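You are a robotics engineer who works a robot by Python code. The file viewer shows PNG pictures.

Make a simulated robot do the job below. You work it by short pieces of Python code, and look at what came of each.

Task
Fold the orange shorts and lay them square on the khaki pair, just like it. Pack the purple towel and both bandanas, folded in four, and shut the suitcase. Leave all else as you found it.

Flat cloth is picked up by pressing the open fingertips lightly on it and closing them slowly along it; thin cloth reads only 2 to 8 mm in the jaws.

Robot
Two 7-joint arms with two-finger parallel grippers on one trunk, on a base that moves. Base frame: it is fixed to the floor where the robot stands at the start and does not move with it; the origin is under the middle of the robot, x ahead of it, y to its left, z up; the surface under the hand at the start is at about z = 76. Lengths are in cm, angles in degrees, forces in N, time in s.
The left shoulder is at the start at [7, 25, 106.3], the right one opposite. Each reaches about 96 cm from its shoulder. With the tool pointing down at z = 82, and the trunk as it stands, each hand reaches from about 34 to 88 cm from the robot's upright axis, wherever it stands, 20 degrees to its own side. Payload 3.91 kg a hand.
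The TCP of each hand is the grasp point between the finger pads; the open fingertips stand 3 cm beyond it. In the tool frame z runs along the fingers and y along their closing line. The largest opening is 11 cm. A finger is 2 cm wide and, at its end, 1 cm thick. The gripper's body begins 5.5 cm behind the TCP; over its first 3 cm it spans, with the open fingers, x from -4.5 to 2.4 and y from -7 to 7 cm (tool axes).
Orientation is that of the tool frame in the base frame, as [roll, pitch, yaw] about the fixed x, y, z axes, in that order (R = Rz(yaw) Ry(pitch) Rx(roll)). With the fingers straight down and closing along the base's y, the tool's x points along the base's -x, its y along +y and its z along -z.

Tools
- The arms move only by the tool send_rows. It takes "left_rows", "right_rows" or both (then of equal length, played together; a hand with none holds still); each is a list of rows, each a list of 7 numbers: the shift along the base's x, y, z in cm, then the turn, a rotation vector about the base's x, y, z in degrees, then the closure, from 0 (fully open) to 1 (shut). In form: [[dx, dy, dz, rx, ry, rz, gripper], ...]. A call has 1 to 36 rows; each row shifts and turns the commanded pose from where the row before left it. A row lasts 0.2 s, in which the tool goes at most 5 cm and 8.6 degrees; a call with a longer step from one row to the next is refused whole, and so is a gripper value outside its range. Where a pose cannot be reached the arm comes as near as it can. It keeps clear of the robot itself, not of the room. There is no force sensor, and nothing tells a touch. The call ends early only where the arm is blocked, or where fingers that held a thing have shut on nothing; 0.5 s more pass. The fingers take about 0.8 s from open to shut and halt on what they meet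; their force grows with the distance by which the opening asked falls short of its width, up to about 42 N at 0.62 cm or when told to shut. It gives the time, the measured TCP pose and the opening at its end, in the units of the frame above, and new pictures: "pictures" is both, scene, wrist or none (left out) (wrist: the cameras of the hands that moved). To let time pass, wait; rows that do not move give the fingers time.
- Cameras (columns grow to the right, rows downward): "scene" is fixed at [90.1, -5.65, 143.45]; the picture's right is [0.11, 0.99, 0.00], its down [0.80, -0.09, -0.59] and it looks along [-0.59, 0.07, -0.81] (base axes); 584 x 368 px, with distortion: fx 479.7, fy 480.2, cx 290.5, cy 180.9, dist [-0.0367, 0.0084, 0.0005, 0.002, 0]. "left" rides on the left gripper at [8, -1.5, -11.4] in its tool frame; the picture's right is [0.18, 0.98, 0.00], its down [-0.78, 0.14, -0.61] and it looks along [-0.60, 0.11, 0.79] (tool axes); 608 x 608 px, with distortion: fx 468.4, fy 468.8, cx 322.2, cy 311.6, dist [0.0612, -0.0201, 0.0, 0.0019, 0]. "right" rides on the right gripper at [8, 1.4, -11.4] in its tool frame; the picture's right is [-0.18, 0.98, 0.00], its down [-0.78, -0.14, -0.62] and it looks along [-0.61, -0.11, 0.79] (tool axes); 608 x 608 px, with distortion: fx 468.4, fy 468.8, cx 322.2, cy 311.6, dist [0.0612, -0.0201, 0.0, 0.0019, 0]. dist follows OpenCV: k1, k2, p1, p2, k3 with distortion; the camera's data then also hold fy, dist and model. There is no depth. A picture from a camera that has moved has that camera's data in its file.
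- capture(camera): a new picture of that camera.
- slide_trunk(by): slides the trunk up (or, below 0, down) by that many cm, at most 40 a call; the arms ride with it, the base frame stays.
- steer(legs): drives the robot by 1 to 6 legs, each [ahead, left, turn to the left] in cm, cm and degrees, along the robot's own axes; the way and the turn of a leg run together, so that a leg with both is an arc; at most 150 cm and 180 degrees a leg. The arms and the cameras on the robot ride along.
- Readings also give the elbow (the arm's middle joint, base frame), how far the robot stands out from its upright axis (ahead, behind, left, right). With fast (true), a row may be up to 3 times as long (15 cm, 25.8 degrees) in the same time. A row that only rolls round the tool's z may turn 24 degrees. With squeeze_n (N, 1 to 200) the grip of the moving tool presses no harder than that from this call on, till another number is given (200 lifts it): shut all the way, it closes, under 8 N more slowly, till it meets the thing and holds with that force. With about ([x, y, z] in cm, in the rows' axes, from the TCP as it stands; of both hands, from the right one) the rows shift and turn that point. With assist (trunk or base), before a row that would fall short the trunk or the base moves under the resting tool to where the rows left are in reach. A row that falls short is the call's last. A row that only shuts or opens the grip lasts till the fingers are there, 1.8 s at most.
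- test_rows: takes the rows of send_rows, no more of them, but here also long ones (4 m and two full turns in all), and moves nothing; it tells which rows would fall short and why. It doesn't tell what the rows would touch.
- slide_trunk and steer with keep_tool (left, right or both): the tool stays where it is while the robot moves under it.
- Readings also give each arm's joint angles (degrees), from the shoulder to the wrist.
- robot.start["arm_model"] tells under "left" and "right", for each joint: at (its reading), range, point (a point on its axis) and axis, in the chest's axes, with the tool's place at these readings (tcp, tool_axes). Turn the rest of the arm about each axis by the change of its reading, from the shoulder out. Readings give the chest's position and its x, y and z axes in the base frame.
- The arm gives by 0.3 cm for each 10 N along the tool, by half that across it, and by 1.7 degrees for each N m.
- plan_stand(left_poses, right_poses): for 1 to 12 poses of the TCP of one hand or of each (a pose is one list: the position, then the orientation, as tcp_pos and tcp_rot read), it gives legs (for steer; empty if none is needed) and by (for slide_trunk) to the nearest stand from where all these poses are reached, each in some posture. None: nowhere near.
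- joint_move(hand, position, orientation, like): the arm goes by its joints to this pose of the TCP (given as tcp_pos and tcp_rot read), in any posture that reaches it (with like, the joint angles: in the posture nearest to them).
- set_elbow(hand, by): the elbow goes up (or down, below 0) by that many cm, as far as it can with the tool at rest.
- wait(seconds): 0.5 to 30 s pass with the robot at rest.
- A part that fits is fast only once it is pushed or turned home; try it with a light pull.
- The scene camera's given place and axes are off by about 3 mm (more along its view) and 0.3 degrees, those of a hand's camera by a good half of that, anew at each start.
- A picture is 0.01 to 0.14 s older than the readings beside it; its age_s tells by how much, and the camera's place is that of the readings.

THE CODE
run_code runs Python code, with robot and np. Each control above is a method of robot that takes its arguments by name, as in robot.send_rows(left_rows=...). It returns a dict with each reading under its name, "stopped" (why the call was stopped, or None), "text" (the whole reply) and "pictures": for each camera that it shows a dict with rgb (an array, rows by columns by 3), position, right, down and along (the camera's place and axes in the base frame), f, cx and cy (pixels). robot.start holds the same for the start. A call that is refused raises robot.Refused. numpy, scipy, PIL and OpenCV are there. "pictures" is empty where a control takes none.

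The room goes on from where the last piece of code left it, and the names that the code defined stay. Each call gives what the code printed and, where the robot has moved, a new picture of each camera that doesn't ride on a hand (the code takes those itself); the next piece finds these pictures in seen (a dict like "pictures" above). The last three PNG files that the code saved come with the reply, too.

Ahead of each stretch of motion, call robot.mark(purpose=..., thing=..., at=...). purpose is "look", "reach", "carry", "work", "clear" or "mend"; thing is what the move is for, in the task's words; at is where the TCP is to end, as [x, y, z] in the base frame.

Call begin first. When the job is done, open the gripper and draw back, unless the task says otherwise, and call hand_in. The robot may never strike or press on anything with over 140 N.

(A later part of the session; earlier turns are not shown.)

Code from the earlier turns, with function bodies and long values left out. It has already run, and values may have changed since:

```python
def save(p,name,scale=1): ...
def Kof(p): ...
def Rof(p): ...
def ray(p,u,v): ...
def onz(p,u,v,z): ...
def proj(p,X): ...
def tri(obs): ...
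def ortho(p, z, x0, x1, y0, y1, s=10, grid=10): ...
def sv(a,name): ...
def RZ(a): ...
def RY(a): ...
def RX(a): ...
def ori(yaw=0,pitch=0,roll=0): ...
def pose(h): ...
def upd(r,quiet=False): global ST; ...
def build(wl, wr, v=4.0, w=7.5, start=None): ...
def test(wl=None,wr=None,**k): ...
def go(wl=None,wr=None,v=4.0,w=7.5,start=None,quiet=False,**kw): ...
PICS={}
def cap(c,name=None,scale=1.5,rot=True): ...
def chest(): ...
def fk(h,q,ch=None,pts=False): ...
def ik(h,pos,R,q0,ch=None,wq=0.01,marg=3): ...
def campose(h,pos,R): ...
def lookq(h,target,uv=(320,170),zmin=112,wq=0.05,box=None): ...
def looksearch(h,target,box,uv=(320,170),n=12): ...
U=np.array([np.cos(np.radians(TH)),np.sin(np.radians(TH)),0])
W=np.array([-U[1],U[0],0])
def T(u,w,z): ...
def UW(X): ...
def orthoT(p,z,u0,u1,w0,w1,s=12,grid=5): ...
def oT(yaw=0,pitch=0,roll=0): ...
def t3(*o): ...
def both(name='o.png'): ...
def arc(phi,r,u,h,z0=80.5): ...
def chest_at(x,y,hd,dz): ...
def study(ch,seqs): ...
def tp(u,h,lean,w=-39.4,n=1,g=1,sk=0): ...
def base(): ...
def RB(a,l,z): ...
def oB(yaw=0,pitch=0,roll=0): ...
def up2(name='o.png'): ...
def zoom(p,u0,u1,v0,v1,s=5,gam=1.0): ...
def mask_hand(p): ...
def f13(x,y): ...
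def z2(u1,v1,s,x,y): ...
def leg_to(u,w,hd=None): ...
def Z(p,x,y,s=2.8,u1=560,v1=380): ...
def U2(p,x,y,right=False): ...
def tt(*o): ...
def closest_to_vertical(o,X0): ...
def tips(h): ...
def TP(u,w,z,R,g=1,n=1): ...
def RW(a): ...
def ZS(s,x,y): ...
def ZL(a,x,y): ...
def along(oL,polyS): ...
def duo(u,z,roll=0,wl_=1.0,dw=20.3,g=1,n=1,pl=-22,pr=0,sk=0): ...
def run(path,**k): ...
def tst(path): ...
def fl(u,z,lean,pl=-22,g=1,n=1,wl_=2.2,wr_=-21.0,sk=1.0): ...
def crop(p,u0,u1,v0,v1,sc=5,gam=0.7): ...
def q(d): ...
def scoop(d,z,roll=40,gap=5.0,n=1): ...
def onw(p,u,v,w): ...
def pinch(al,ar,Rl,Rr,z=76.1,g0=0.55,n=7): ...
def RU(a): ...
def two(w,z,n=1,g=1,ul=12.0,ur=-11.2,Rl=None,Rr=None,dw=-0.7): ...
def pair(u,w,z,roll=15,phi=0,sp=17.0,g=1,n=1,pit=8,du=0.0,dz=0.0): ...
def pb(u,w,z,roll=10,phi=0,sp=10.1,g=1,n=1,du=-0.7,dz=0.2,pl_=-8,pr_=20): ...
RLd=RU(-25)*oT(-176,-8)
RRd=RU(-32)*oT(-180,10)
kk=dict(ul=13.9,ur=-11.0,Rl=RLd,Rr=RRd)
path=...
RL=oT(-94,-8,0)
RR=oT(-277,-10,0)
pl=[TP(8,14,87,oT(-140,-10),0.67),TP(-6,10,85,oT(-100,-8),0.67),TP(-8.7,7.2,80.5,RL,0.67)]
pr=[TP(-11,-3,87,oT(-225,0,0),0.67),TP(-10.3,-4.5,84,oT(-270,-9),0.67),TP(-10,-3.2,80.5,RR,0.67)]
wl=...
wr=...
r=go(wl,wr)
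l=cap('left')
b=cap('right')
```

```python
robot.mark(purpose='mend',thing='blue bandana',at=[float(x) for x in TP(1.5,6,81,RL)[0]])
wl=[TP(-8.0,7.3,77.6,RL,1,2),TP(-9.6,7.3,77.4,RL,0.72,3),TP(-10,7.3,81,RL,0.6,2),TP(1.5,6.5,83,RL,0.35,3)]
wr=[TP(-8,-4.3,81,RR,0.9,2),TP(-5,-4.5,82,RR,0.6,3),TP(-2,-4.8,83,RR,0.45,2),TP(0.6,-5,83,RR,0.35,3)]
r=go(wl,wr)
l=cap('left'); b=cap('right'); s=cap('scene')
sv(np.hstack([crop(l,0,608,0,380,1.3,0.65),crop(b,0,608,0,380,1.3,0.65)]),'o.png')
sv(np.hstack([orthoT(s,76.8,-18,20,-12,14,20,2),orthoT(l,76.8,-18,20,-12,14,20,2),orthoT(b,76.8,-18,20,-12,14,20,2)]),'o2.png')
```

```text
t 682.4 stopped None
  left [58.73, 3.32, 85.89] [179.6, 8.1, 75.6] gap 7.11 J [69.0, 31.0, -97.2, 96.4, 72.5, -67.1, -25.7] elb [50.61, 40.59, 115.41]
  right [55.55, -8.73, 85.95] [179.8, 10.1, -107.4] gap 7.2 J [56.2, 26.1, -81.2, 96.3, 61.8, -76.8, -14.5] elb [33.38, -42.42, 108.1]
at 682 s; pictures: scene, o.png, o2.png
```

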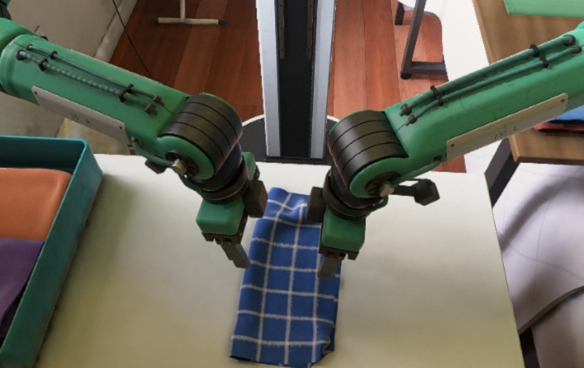

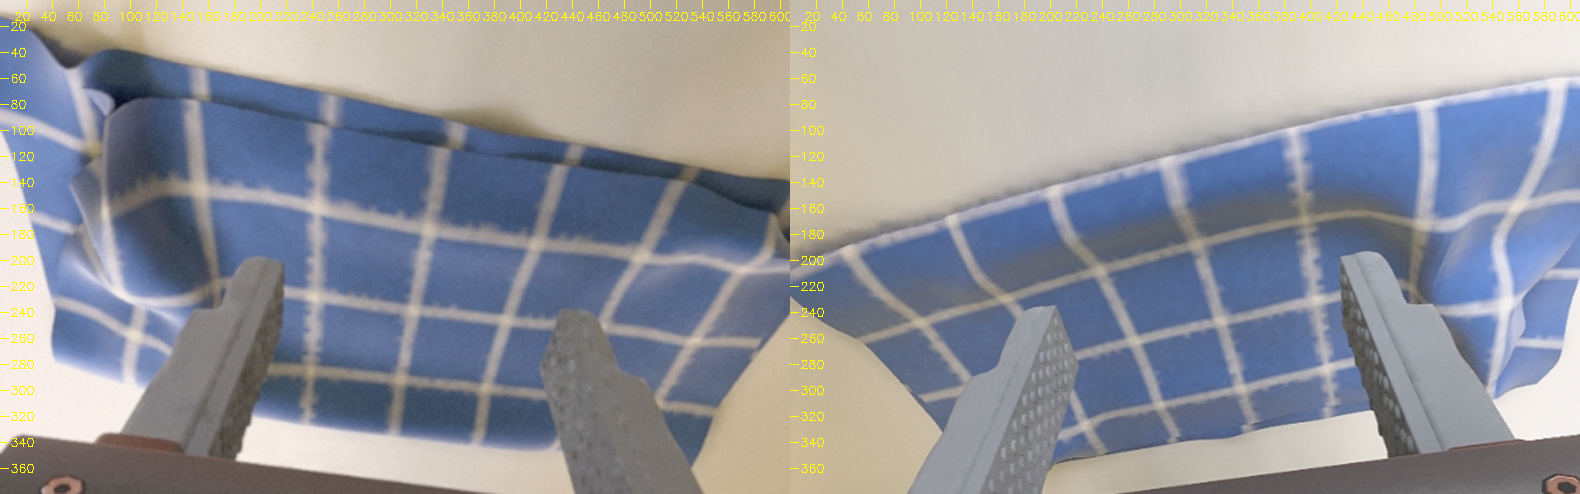

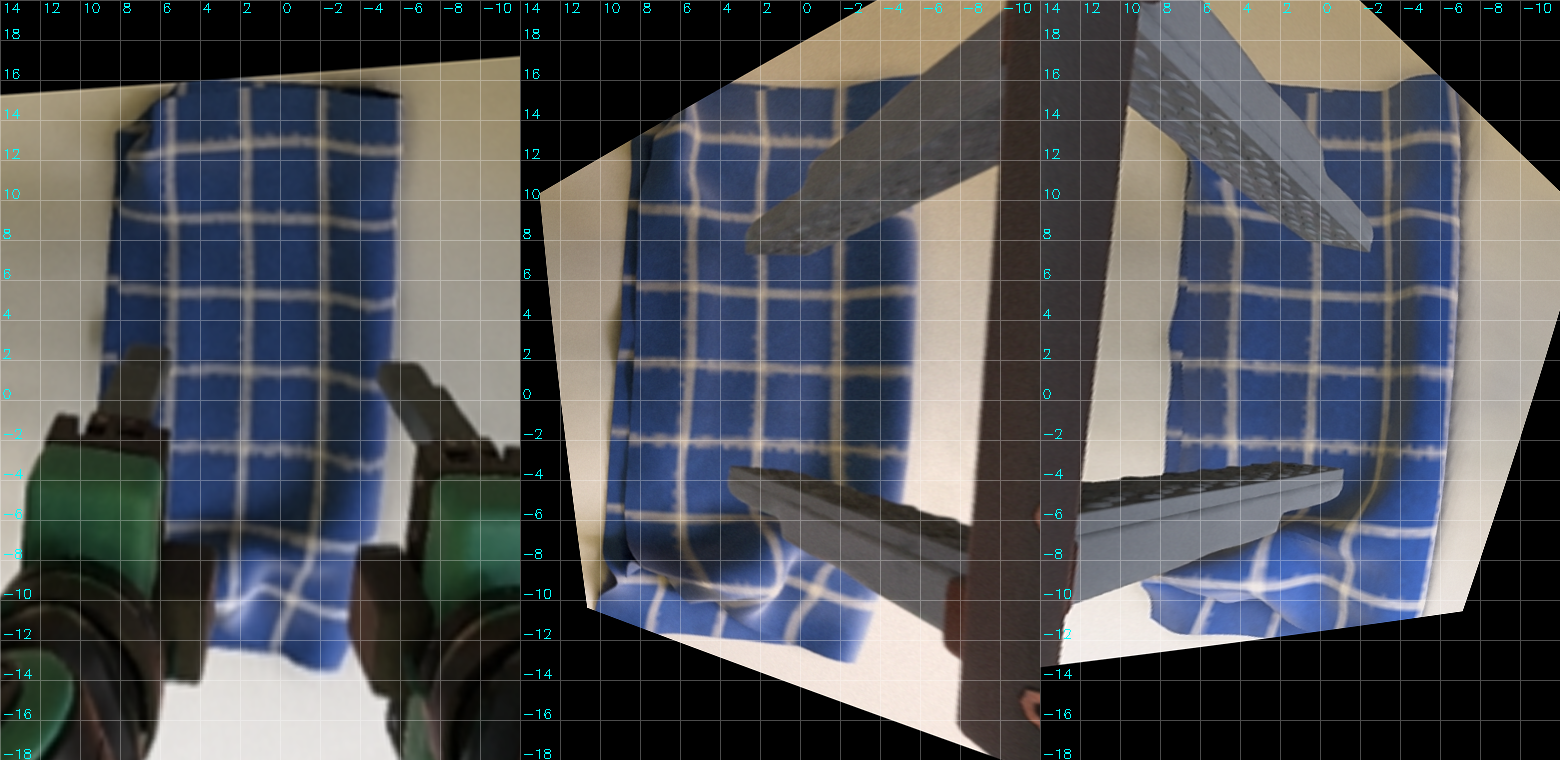

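```python
RL=oT(-93,-6,0); RR=oT(-274,-7,0)
robot.mark(purpose='reach',thing='blue bandana',at=[float(x) for x in TP(1.75,7.0,76,RL)[0]])
r=go([TP(1.75,7.0,78,RL,0.36,2),TP(1.75,7.0,75.85,RL,0.36,2)],[TP(1.45,-4.7,78,RR,0.36,2),TP(1.45,-4.7,75.75,RR,0.36,2)])
print(UW(tips('left')),UW(tips('right')))
l=cap('left'); b=cap('right')
sv(np.hstack([crop(l,130,530,60,340,2,0.6),crop(b,100,500,60,340,2,0.6)]),'o.png')
```

```text
t 683.8 stopped None
  left [59.16, 3.61, 79.18] [179.9, 6.0, 76.1] gap 6.81 J [64.0, 27.6, -99.2, 88.2, 68.9, -63.7, -27.8] elb [49.9, 38.6, 112.2]
  right [56.46, -8.41, 78.95] [-180.0, 6.9, -104.6] gap 6.9 J [53.7, 21.7, -85.3, 85.9, 59.1, -72.4, -20.2] elb [33.91, -39.5, 106.1]
[ 1.85  6.96 76.2 ] [ 1.43 -4.68 75.97]
at 684 s; pictures: scene, o.png
```

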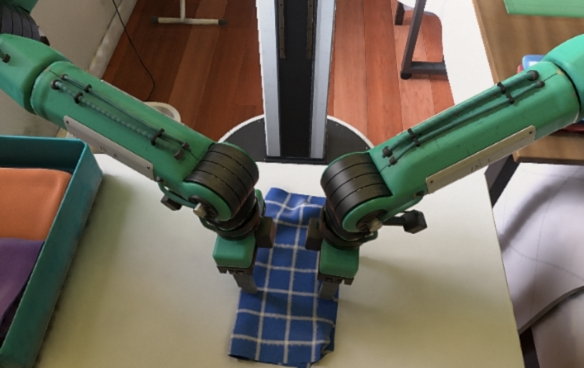

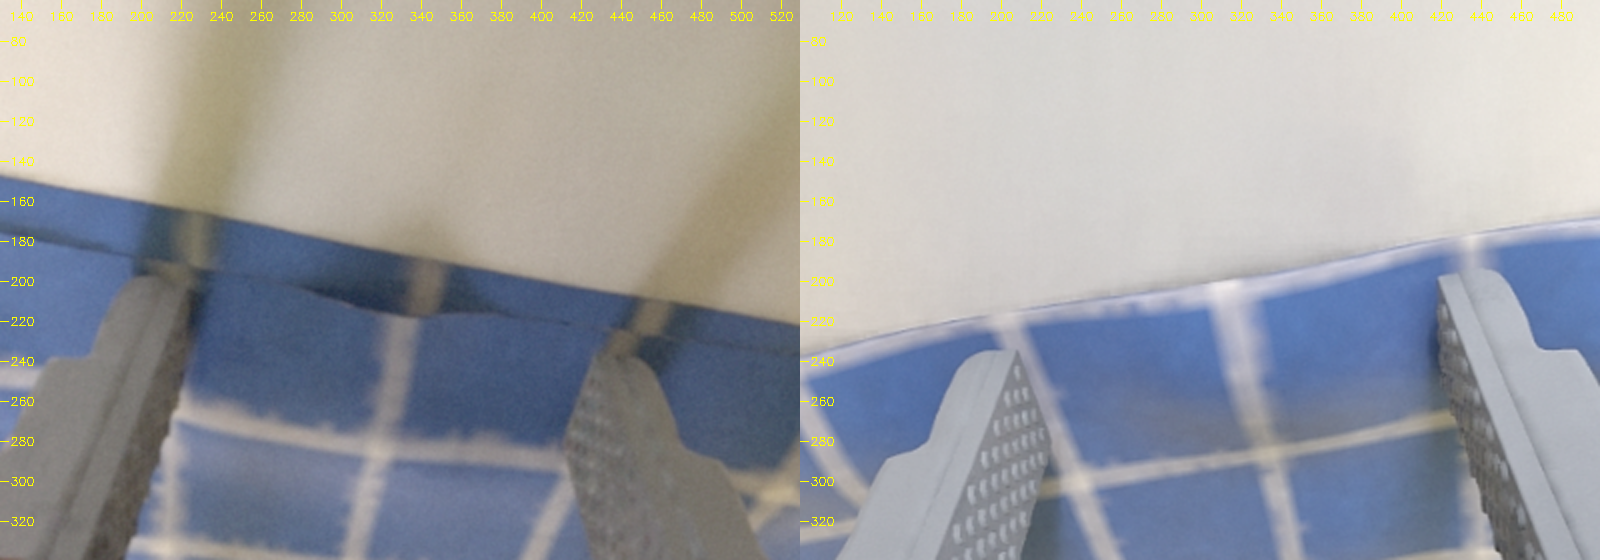

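```python
pR=pose('right')[0]
r=go([(None,None,0.88,9),(None,None,1.0,4)],[(pR+[0,0,-0.12],None,0.88,9),(None,None,1.0,4)],squeeze_n=15)
l0=cap('left'); b0=cap('right')
r=go([TP(1.75,7.0,82,RL,1,4)],[TP(1.45,-4.7,81.8,RR,1,4)])
l=cap('left'); b=cap('right')
sv(np.vstack([np.hstack([crop(l0,130,530,60,340,2,0.6),crop(b0,100,500,60,340,2,0.6)]),np.hstack([crop(l,130,530,60,340,2,0.6),crop(b,100,500,60,340,2,0.6)])]),'o.png')
```

```text
t 704.9 stopped stopped in row 10 (left hand): the held thing left the tool; the commanded pose is now the measured one
  left [59.26, 3.58, 79.25] [-180.0, 5.9, 76.5] gap 0.84 J [64.4, 27.6, -99.7, 88.3, 69.2, -63.5, -27.2] elb [50.1, 38.49, 112.51]
  right [56.6, -8.39, 78.99] [180.0, 7.1, -104.4] gap 0.9 J [53.7, 21.7, -85.1, 85.9, 59.1, -72.4, -20.4] elb [33.91, -39.5, 106.1]
clock: 704.9
left_tcp_pos: [59.26, 3.58, 79.25]
left_tcp_rot: [-180.0, 5.9, 76.5]
left_finger_gap: 0.84
left_joint angles: [64.4, 27.6, -99.7, 88.3, 69.2, -63.5, -27.2]
left_elbow: [50.1, 38.49, 112.51]
right_tcp_pos: [56.6, -8.39, 78.99]
right_tcp_rot: [180.0, 7.1, -104.4]
right_finger_gap: 0.9
right_joint angles: [53.7, 21.7, -85.1, 85.9, 59.1, -72.4, -20.4]
right_elbow: [33.91, -39.5, 106.1]
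left joints allow a turn about the tool's z of: [150.0, -250.0]
right joints allow a turn about the tool's z of: [230.0, -160.0]
trunk travel left (down, up): [-72.0, 22.0]
robot x, y, heading: [3.61, 4.68, -10.3]
stands out: [60.0, 29.0, 49.0, 45.0]
chest position: [4.1, 4.42, 128.43]
chest axes: [[0.984, -0.1779, -0.004], [0.1779, 0.9841, -0.0002], [0.004, -0.0005, 1.0]]
stopped in row 10 (left hand): the held thing left the tool; the commanded pose is now the measured one
t 706.5 stopped None
  left [58.94, 3.63, 84.92] [-179.9, 6.2, 76.5] gap 0.33 J [68.1, 30.1, -97.3, 94.9, 71.4, -68.3, -25.1] elb [50.61, 40.1, 115.01]
  right [56.49, -8.4, 84.75] [179.9, 6.9, -104.4] gap 0.3 J [57.0, 23.4, -82.9, 92.3, 61.5, -78.1, -17.8] elb [34.58, -40.79, 108.21]
at 707 s; pictures: scene, o.png
```

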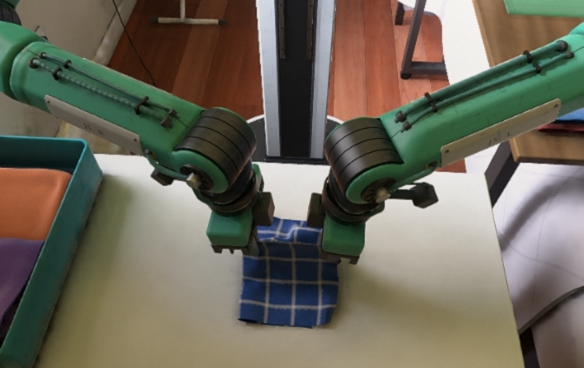

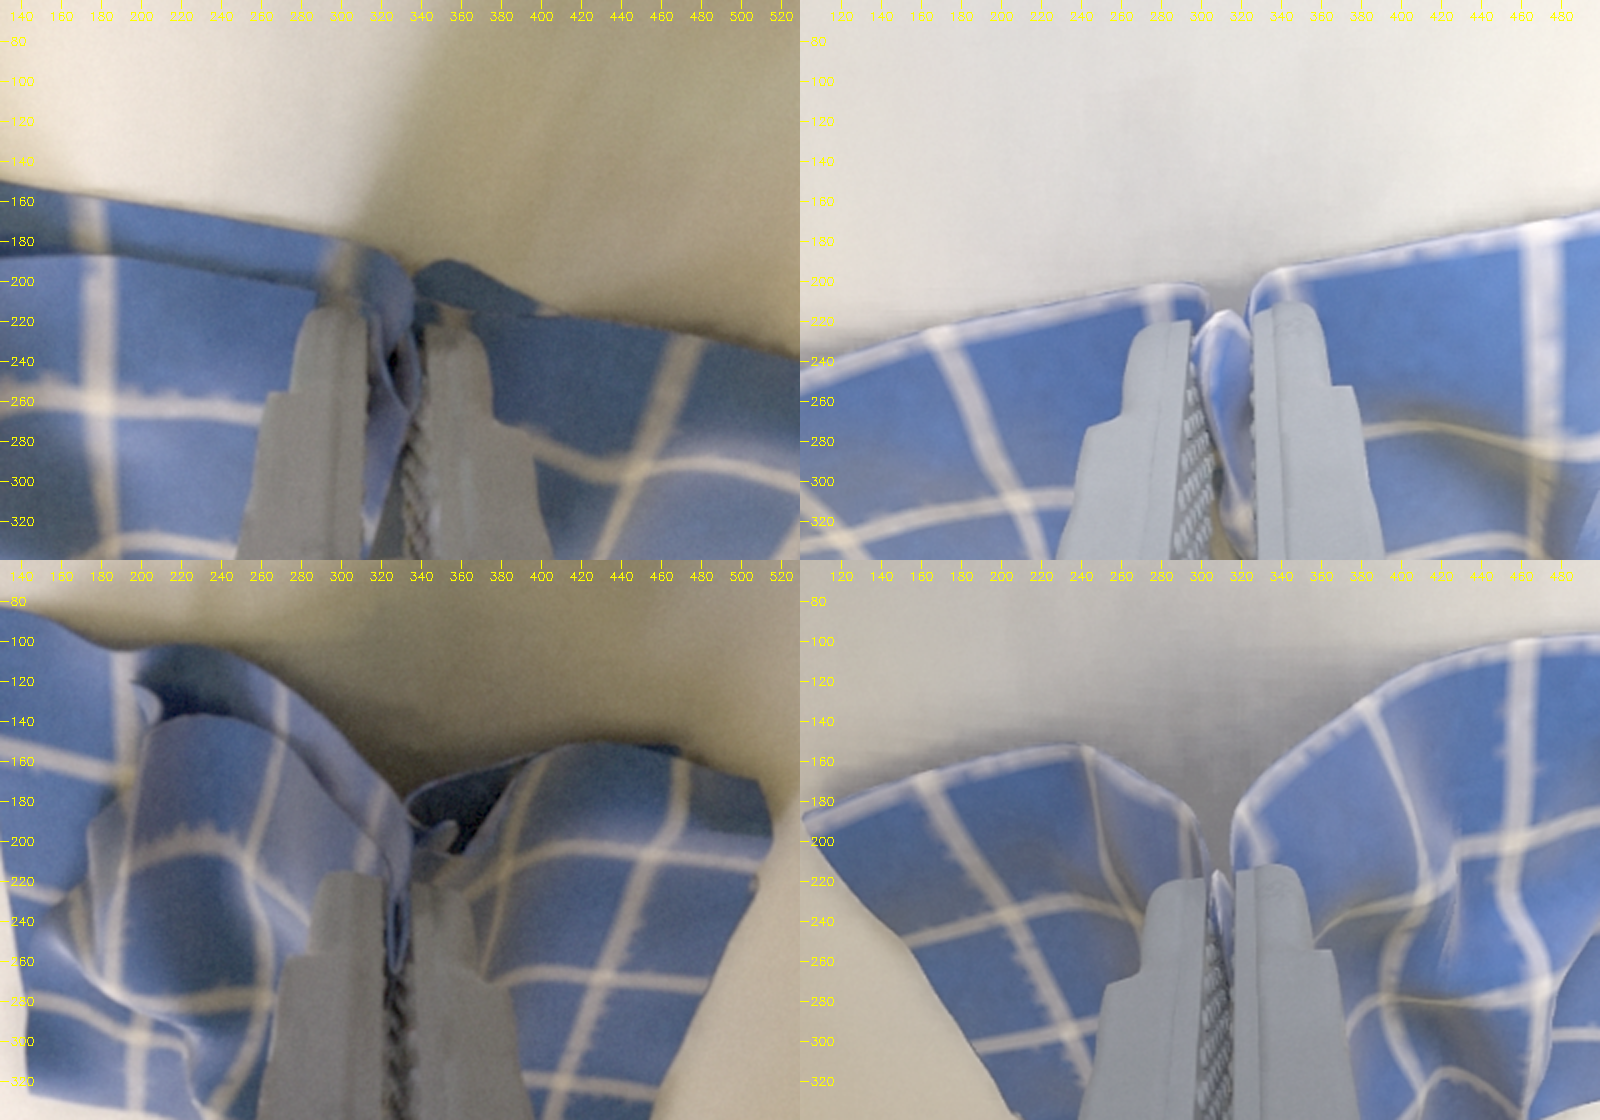

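```python
def pc(u,w,z,roll=0,phi=0,sp=11.6,g=1,n=1,du=-0.2,dz=-0.2):
    d=np.array([-np.sin(np.radians(phi)),np.cos(np.radians(phi))])*sp/2
    return (TP(u+d[0],w+d[1],z,oT(-90+phi,-6,roll),g,n),TP(u-d[0]+du,w-d[1],z+dz,oT(-270+phi,-7,-roll),g,n))
robot.mark(purpose='carry',thing='blue bandana',at=[float(x) for x in pc(-9.5,-43,84)[0][0]])
path=[pc(2,0,92,0,0,n=4),pc(6,-9,103,0,18,n=4)]
r=tst(path)
if 'short' not in r['text']:
    r=run(path)
    upd(robot.wait(seconds=0.6),True)
    l=cap('left'); b=cap('right'); s=cap('scene')
    sv(np.hstack([crop(l,130,530,0,340,2,0.6),crop(b,100,500,0,340,2,0.6)]),'o.png')
    sv(crop(s,130,300,130,300,5,0.5),'s.png')
```

```text
8 rows: every row is in reach
t 708.7 stopped None
  left [59.58, -7.28, 106.04] [179.7, 5.9, 97.6] gap 0.33 J [84.3, 18.5, -87.5, 95.2, 83.7, -85.1, 4.5] elb [54.61, 31.61, 124.69]
  right [60.81, -19.4, 105.83] [-179.9, 7.5, -82.5] gap 0.3 J [74.3, 34.3, -73.3, 95.8, 83.1, -93.7, -48.4] elb [34.79, -47.8, 119.71]
at 709 s; pictures: scene, o.png, s.png
```

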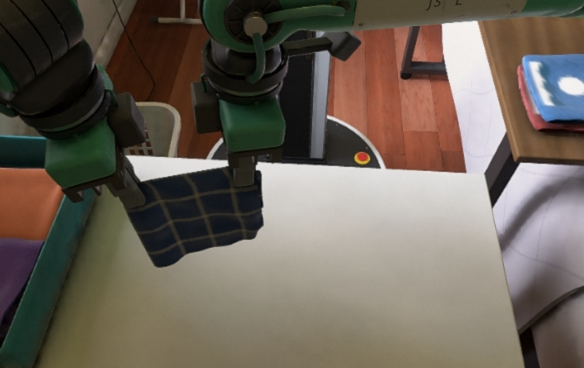

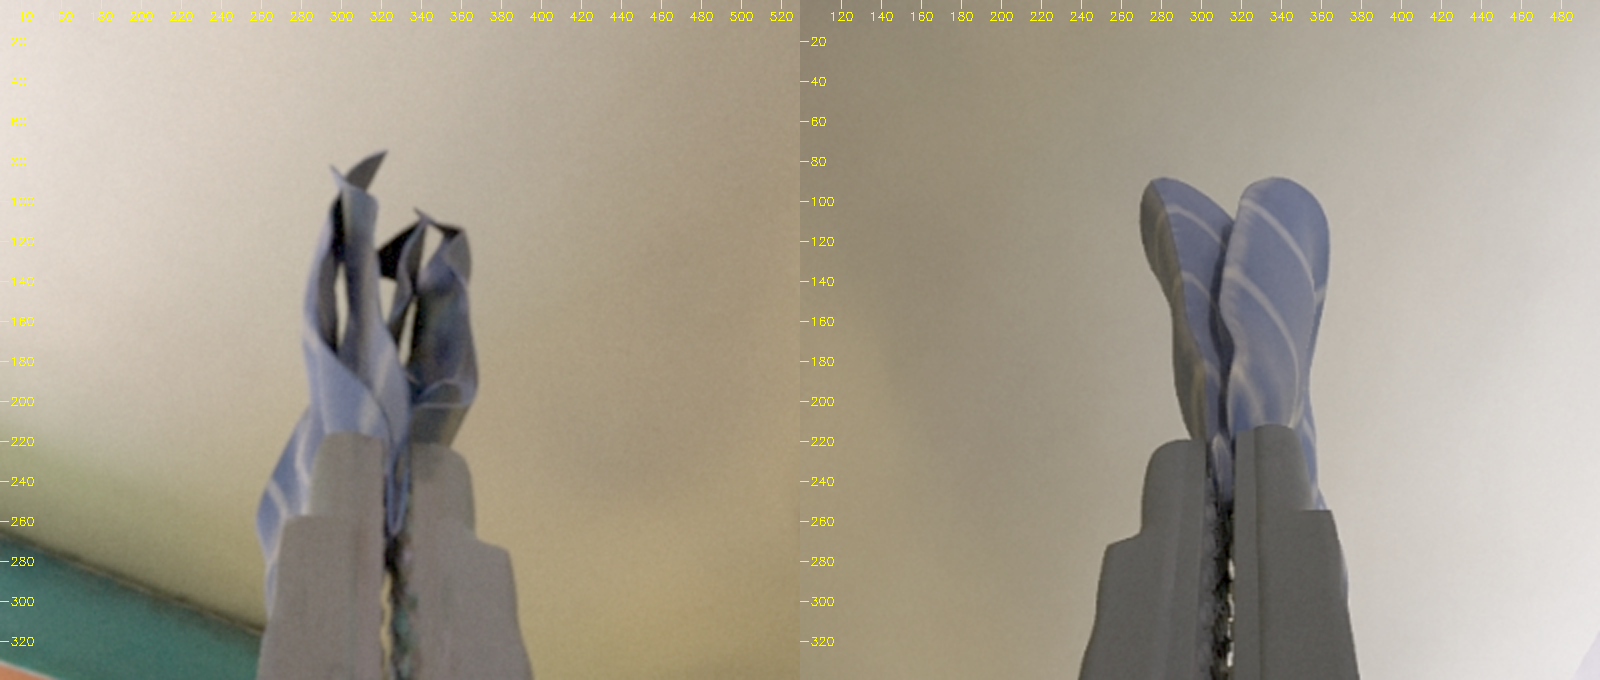

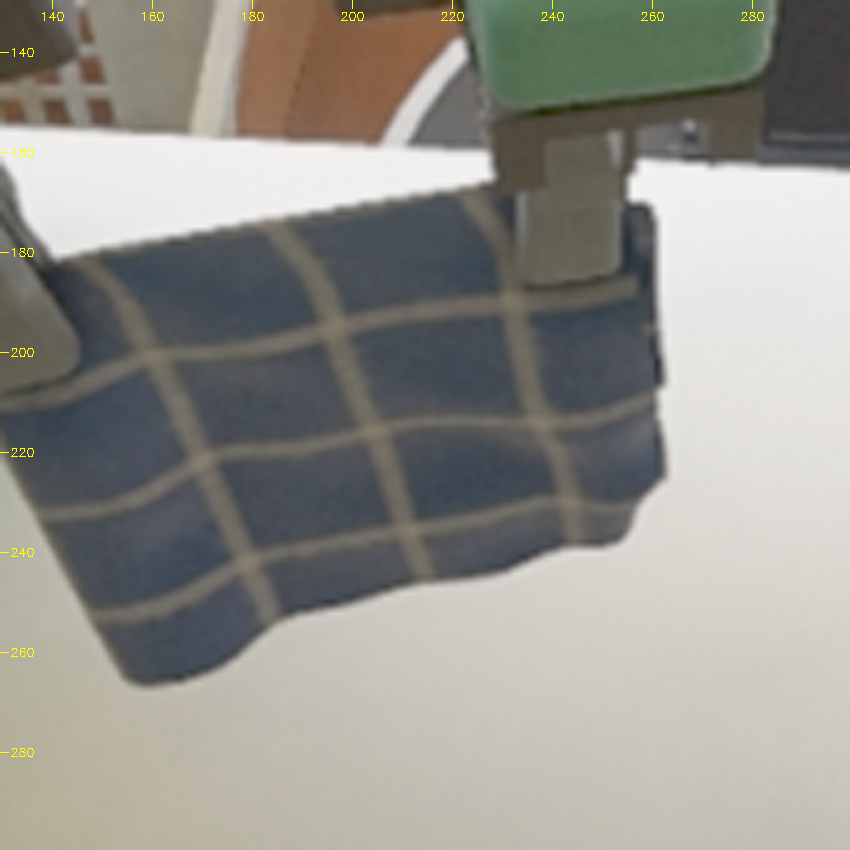

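```python
r=upd(robot.steer(legs=[[0,0,-29.5]]))
print(base(),UW(base()[0]),UW(tips('left')),UW(tips('right')))
path=[pc(8,-43.6,97.5,10,0,n=4)]
path2=[pc(5,-43.6,94.6,15,n=2),pc(1,-43.6,93,20,n=2),pc(-3,-43.6,90.5,25,n=2),pc(-7,-43.6,87,30,n=2),pc(-9.2,-43.6,84.5,32,n=2)]
r=tst(path+path2)
if 'short' not in r['text']:
    r=run(path)
    l=cap('left'); b=cap('right'); s=cap('scene')
    sv(np.hstack([crop(l,0,608,0,380,1.3,0.7),crop(b,0,608,0,380,1.3,0.7)]),'o.png')
    sv(np.hstack([orthoT(l,83,-18,22,-66,-30,18,2),orthoT(b,83,-18,22,-66,-30,18,2)]),'o2.png')
```

```text
t 711.3 stopped None
  left [47.1, -32.65, 105.99] [179.7, 6.0, 69.0] gap 0.33 J [84.3, 18.5, -87.5, 95.3, 83.6, -85.1, 4.6] elb [61.4, 3.8, 124.7]
  right [42.36, -43.9, 105.79] [-179.9, 7.4, -111.2] gap 0.3 J [74.3, 34.2, -73.3, 95.8, 83.1, -93.7, -48.5] elb [5.92, -56.41, 119.69]
(array([3.48, 4.57, 0.  ]), -39.0) [-53.06  -1.93   0.  ] [ -3.43 -30.89 103.01] [ -5.92 -42.13 102.81]
15 rows: every row is in reach
t 713.6 stopped None
  left [56.5, -41.5, 100.44] [170.1, 5.8, 79.6] gap 0.33 J [82.6, 8.8, -92.1, 70.2, 73.7, -78.8, 2.3] elb [58.09, -2.1, 123.09]
  right [54.19, -53.38, 100.18] [-170.1, 6.8, -100.5] gap 0.3 J [73.7, 22.4, -73.4, 63.9, 76.7, -81.1, -79.2] elb [13.2, -52.7, 118.31]
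at 714 s; pictures: scene, o.png, o2.png
```

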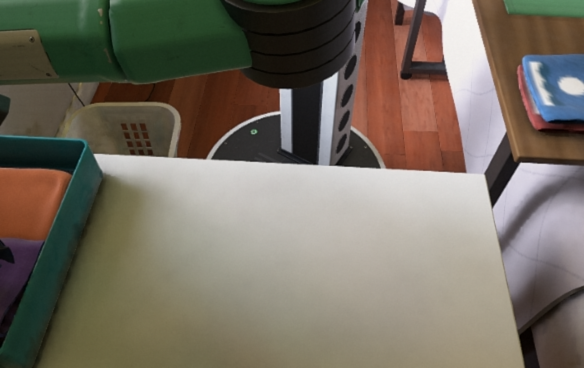

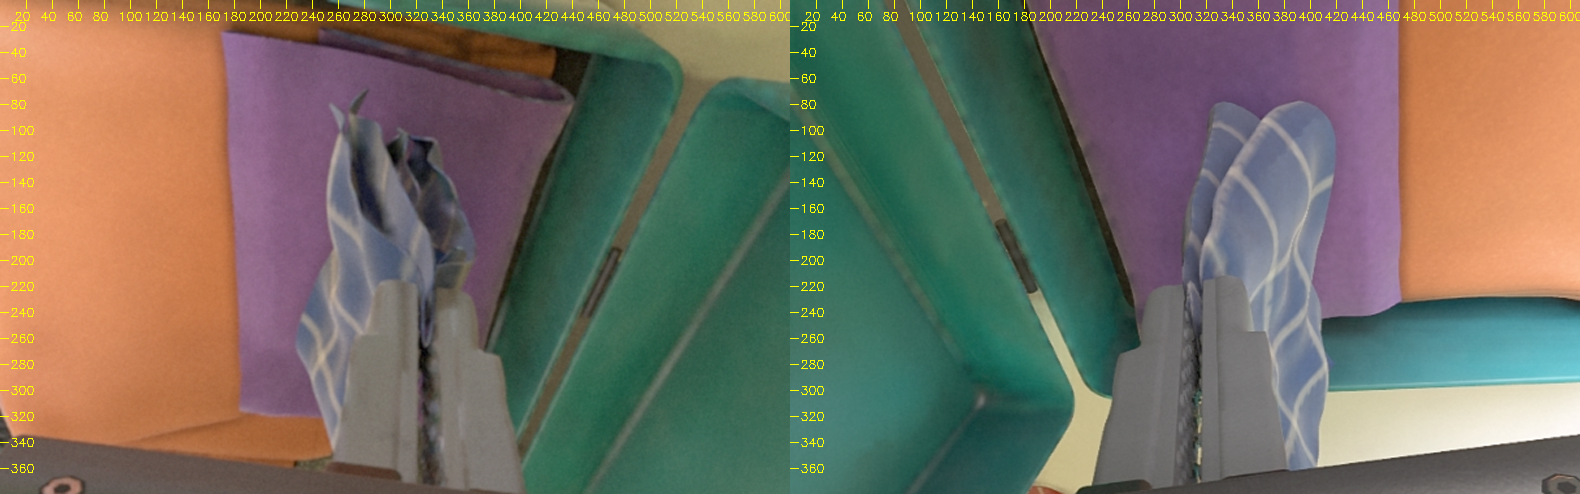

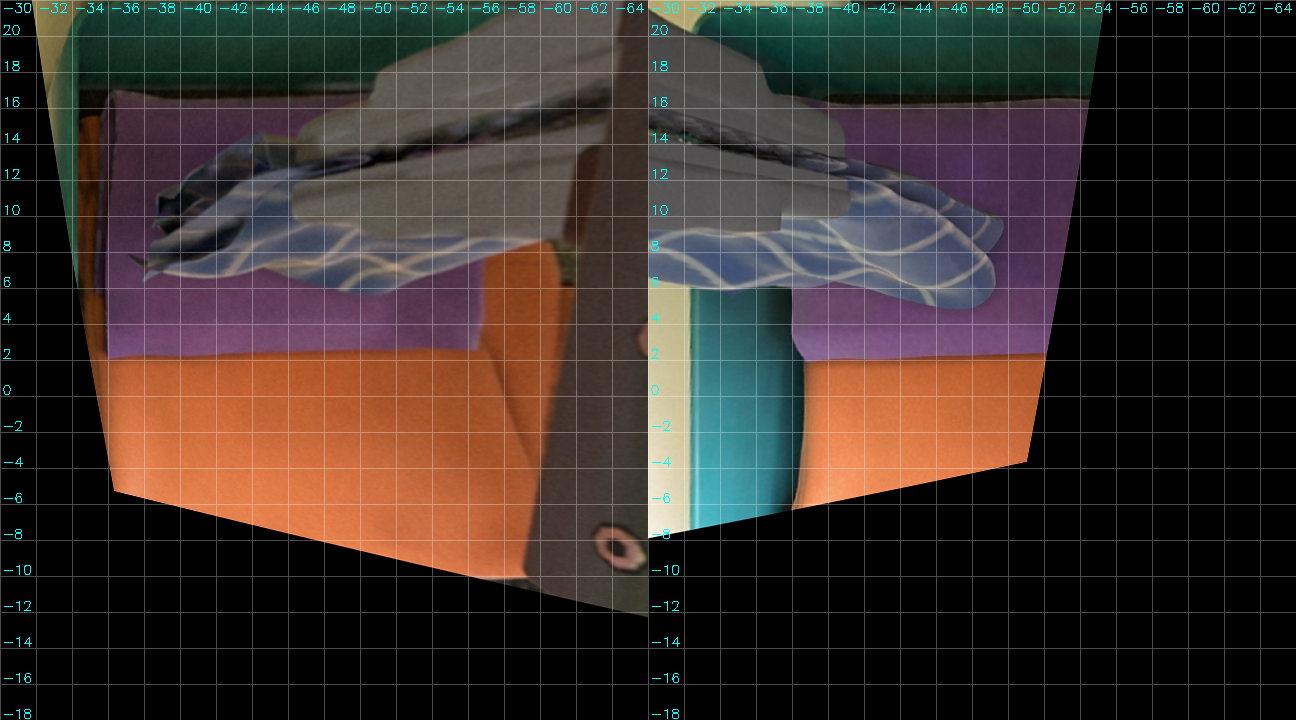

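```python
r=run([pc(7,-43.6,95.6,12,n=1),pc(4.5,-43.6,94.2,15,n=2),pc(1,-43.6,92.6,20,n=2),pc(-3,-43.6,90.2,25,n=2)])
l=cap('left'); b=cap('right'); s=cap('scene')
sv(np.hstack([crop(l,100,608,0,380,1.55,0.65),crop(b,0,508,0,380,1.55,0.65)]),'o.png')
sv(crop(s,0,110,150,310,6,0.55),'s.png')
```

```text
t 717.9 stopped None
  left [44.97, -39.29, 92.99] [154.8, 6.4, 79.2] gap 0.33 J [78.4, 3.4, -103.2, 85.7, 53.1, -81.2, 29.9] elb [55.5, -4.7, 119.9]
  right [42.44, -51.28, 92.79] [-155.0, 7.5, -100.0] gap 0.3 J [58.9, 43.6, -73.3, 95.0, 65.1, -60.4, -67.7] elb [-2.7, -56.2, 113.2]
at 718 s; pictures: scene, o.png, s.png
```

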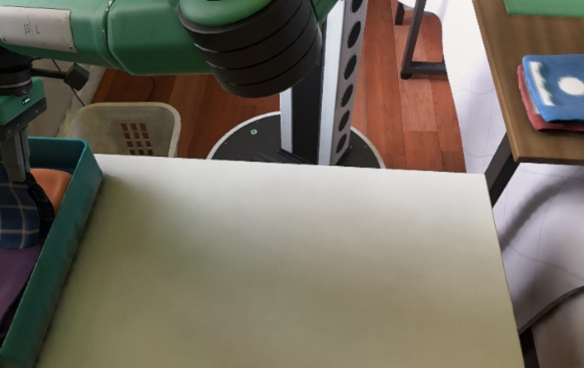

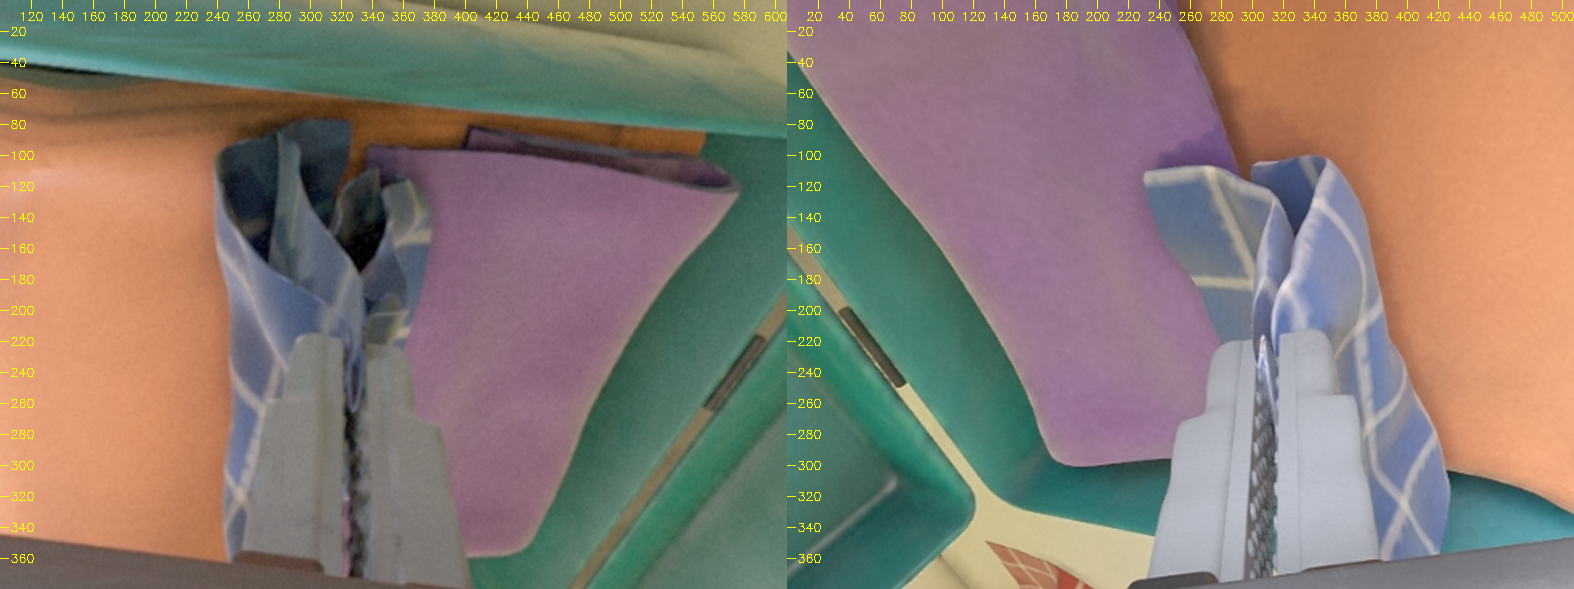

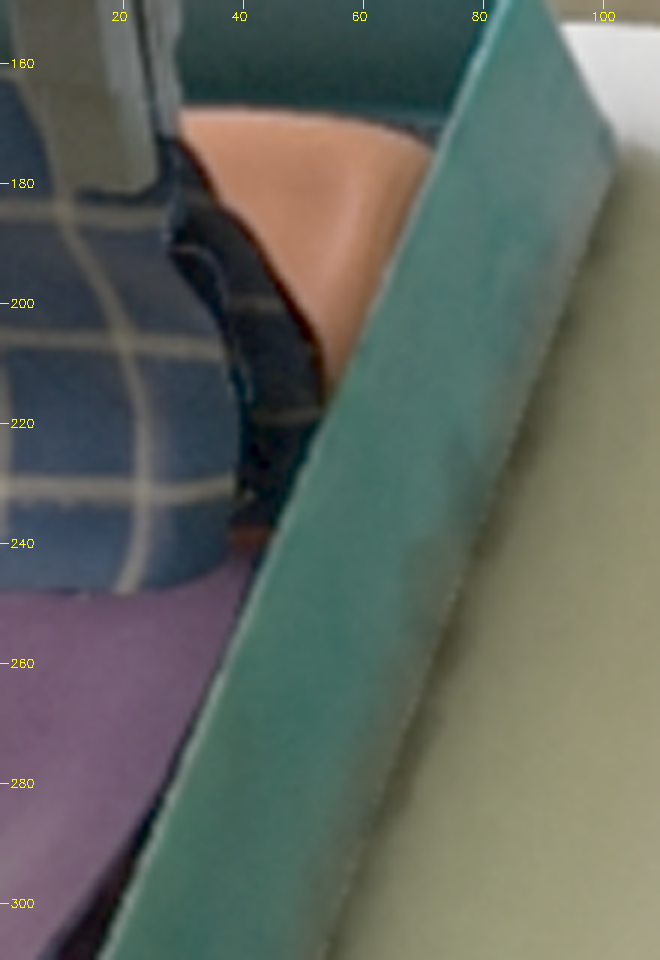

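```python
r=run([pc(-7,-43.6,87.3,30,n=2),pc(-9.3,-43.6,84.6,32,n=2)])
l=cap('left'); b=cap('right'); s=cap('scene')
sv(np.hstack([crop(l,100,608,0,380,1.55,0.65),crop(b,0,508,0,380,1.55,0.65)]),'o.png')
sv(crop(s,0,110,130,290,6,0.55),'s.png')
print(UW(tips('left')),UW(tips('right')))
```

```text
t 719.6 stopped None
  left [38.51, -38.19, 87.09] [147.9, 5.8, 79.8] gap 0.33 J [72.5, -3.9, -109.3, 84.8, 43.6, -86.3, 40.8] elb [51.2, -7.7, 115.79]
  right [36.12, -50.09, 86.84] [-148.0, 7.1, -100.9] gap 0.3 J [48.0, 51.5, -73.7, 103.0, 52.6, -47.0, -61.3] elb [-10.01, -55.3, 111.09]
[ -9.23 -37.84  84.56] [ -9.41 -49.42  84.32]
at 720 s; pictures: scene, o.png, s.png
```

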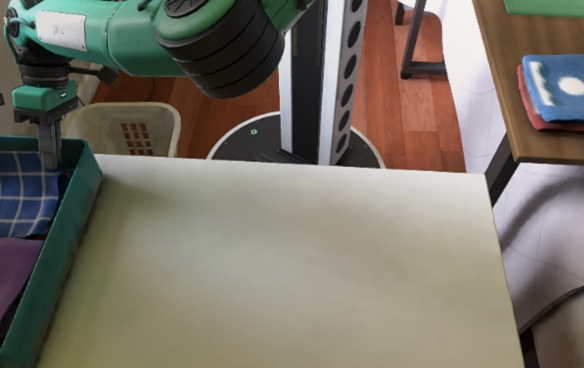

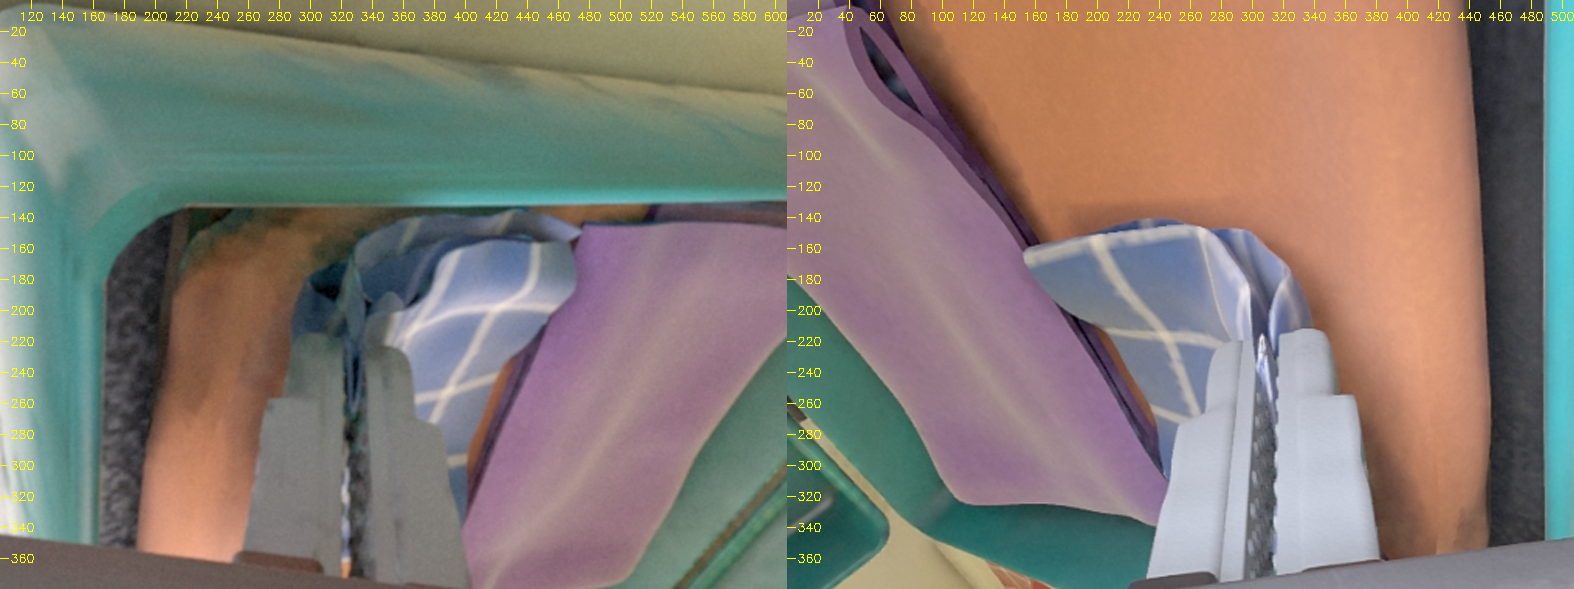

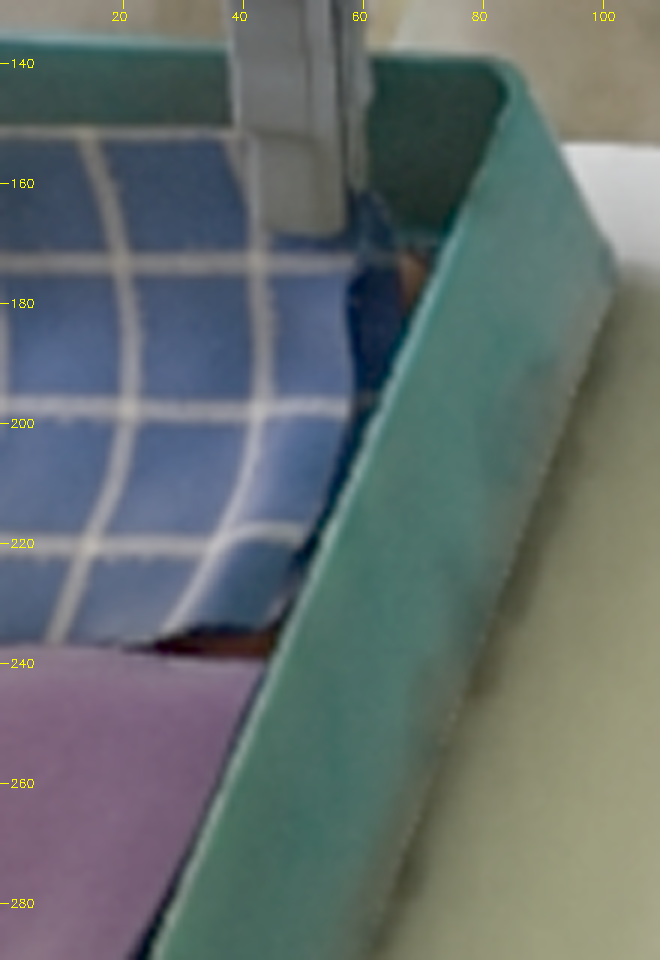

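```python
robot.mark(purpose='clear',thing='blue bandana',at=[float(x) for x in pc(-6,-42,98)[0][0]])
r=run([pc(-9.6,-43.6,84.7,32,g=0.68,n=3),pc(-11.6,-43.6,87.5,32,g=0.66,n=2),pc(-6,-42,98,5,g=0.55,sp=18,n=4)])
l=cap('left'); b=cap('right'); s=cap('scene')
sv(np.hstack([crop(l,0,608,0,380,1.3,0.7),crop(b,0,608,0,380,1.3,0.7)]),'o.png')
sv(np.hstack([orthoT(l,83,-18,10,-60,-30,24,2),orthoT(b,83,-18,10,-60,-30,24,2)]),'o2.png')
```

```text
t 721.9 stopped None
  left [43.74, -34.13, 101.03] [175.0, 6.0, 79.3] gap 4.98 J [80.2, 13.9, -90.5, 96.1, 73.2, -84.3, 21.3] elb [59.7, 1.19, 121.7]
  right [40.24, -52.59, 100.79] [-175.1, 6.9, -100.4] gap 4.92 J [70.7, 40.9, -74.1, 90.3, 80.3, -86.1, -71.3] elb [1.09, -57.44, 118.5]
at 722 s; pictures: scene, o.png, o2.png
```

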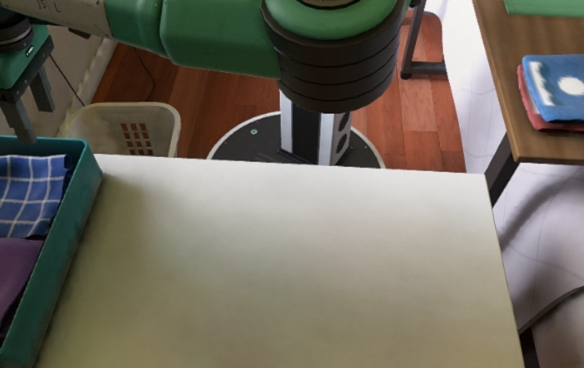

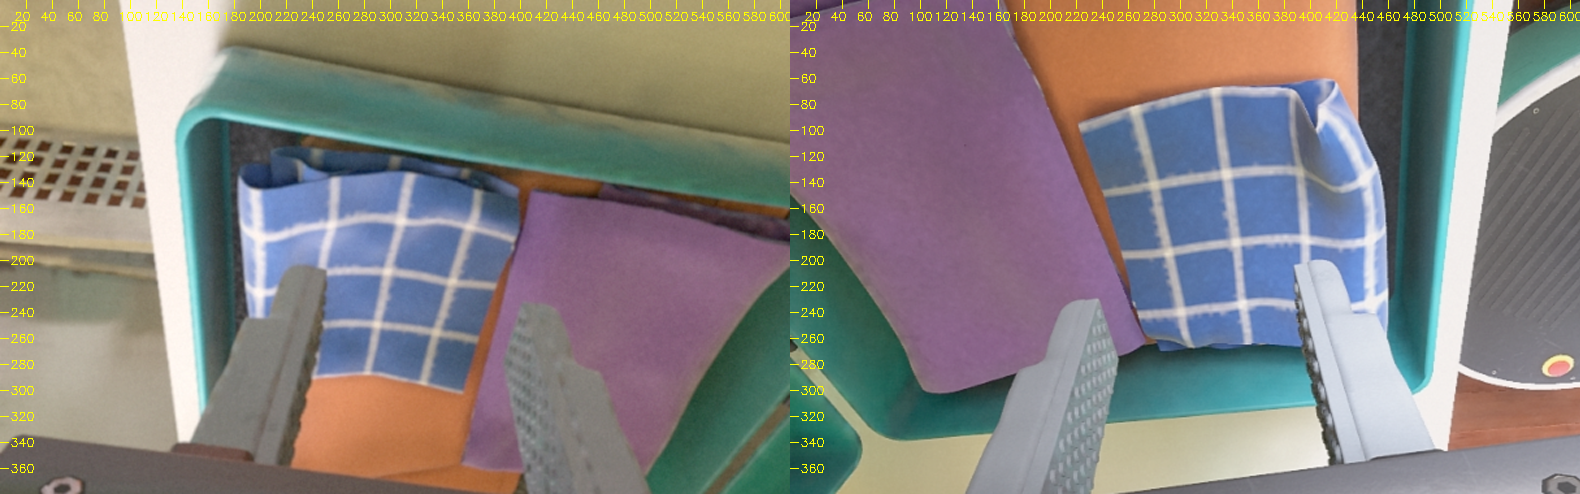

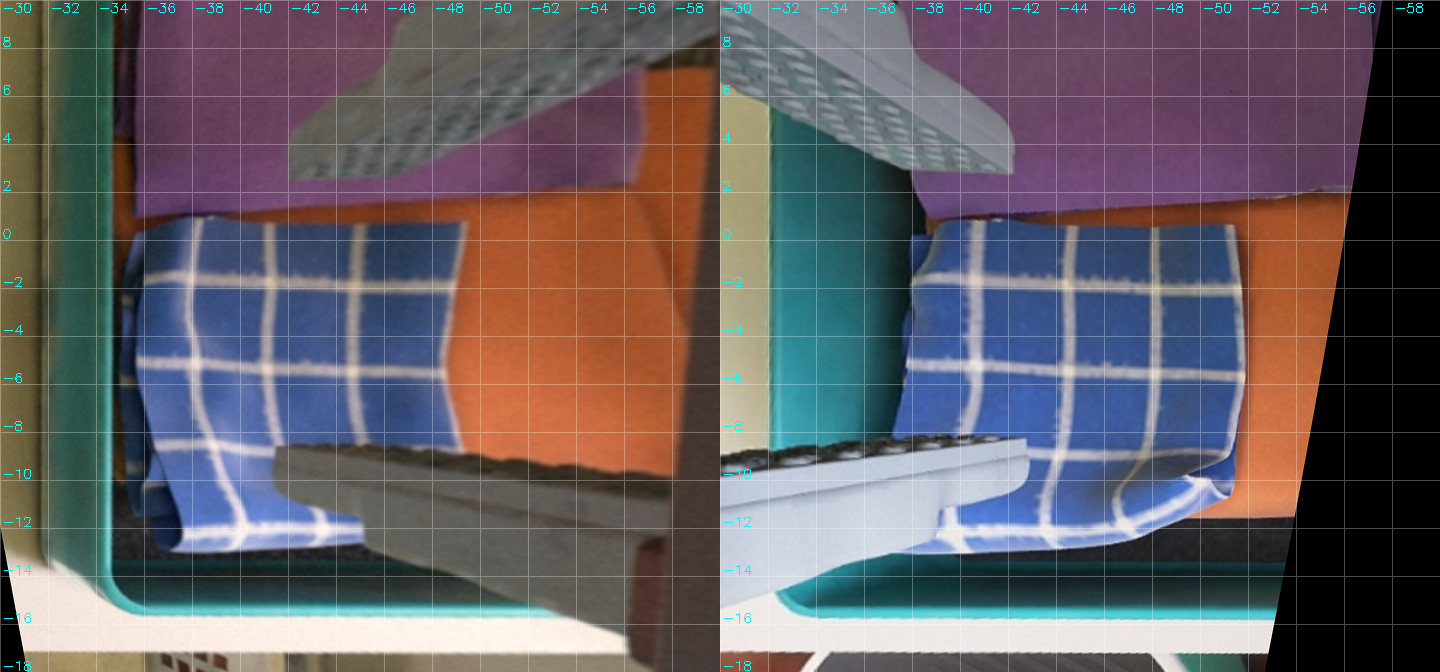

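```python
for k_,p in PICS.items():
    print(k_,np.round(UW(p['position']),0),np.round(np.array([np.dot(p['along'],U),np.dot(p['along'],W),p['along'][2]]),2))
ks=['L17','L18','L19','L20','L21','L22']
sv(np.vstack([np.hstack([PICS[k_]['rgb'][:380][::-1,::-1] for k_ in ks[:3]]),np.hstack([PICS[k_]['rgb'][:380][::-1,::-1] for k_ in ks[3:]])]),'o.png')
```

```text
L1 [-24.  10. 134.] [ 0.58  0.22 -0.79]
R1 [-20. -37. 132.] [ 0.62 -0.24 -0.75]
S1 [ 34.   4. 143.] [-0.59 -0.04 -0.81]
L2 [-22.   9. 130.] [ 0.89  0.15 -0.43]
R2 [-19. -37. 129.] [ 0.82 -0.44 -0.38]
L3 [-20.  29. 127.] [-0.42  0.62 -0.67]
R3 [ -0. -41. 122.] [ 0.13 -0.88 -0.46]
L4 [-23.  28.  97.] [ 0.6   0.11 -0.79]
R4 [11. 19. 94.] [ 0.89 -0.11 -0.44]
L5 [  7. -32. 123.] [ 0.32 -0.6  -0.73]
R5 [ 10. -51. 123.] [ 0.11 -0.6  -0.79]
L8 [ -5. -29. 115.] [ 0.13 -0.61 -0.78]
R8 [ -2. -49. 115.] [-0.09 -0.6  -0.79]
L9 [-14.  -9. 129.] [ 0.93  0.16 -0.34]
L10 [-83.   9. 129.] [-0.93  0.16 -0.33]
R10 [-65.  27. 129.] [-0.18  0.93 -0.33]
L11 [-86.  12. 128.] [-0.83 -0.48 -0.28]
R11 [-71.  30. 130.] [-0.56  0.49 -0.67]
L12 [-181.  -16.  129.] [-0.91 -0.27 -0.32]
R12 [-189.   13.  131.] [-0.23  0.75 -0.62]
L13 [-188.  -17.  129.] [-0.97  0.14 -0.18]
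R13 [-192.   10.  129.] [-0.38  0.91 -0.15]
L14 [-153.   41.  129.] [ 0.42  0.89 -0.18]
R14 [-125.   37.  129.] [ 0.98  0.1  -0.15]
L15 [-110.   15.  129.] [ 0.98 -0.12 -0.18]
R15 [-105.  -12.  129.] [ 0.4  -0.9  -0.15]
L16 [ 27.   5. 119.] [ 0.43 -0.78 -0.46]
L17 [-22.   9. 131.] [ 0.89  0.15 -0.44]
L18 [-131.  -19.  132.] [-0.93  0.3   0.2 ]
R18 [-126.   37.  126.] [ 0.03  0.76 -0.65]
L19 [-302.   -7.  135.] [-0.95 -0.12 -0.3 ]
R19 [-299.   21.  130.] [-0.81  0.59  0.04]
L20 [-134.   38.  121.] [ 0.02  0.62 -0.79]
R20 [-106.   38.  119.] [-0.02  0.61 -0.79]
L21 [-123.   63.  104.] [-0.08  0.78 -0.62]
L22 [ -5.  36. 105.] [ 0.15 -0.98  0.13]
S22 [ 34.   4. 143.] [-0.59 -0.04 -0.81]
tw1 [  9. -65. 108.] [-0.11 -0.61 -0.79]
tw2 [-16. -60. 105.] [ 0.52 -0.62 -0.59]
tw3 [ 11. -66. 110.] [-0.01 -0.61 -0.79]
tw4 [ 6. -1. 97.] [ 0.14 -0.98  0.13]
at 722 s; pictures: o.png
```

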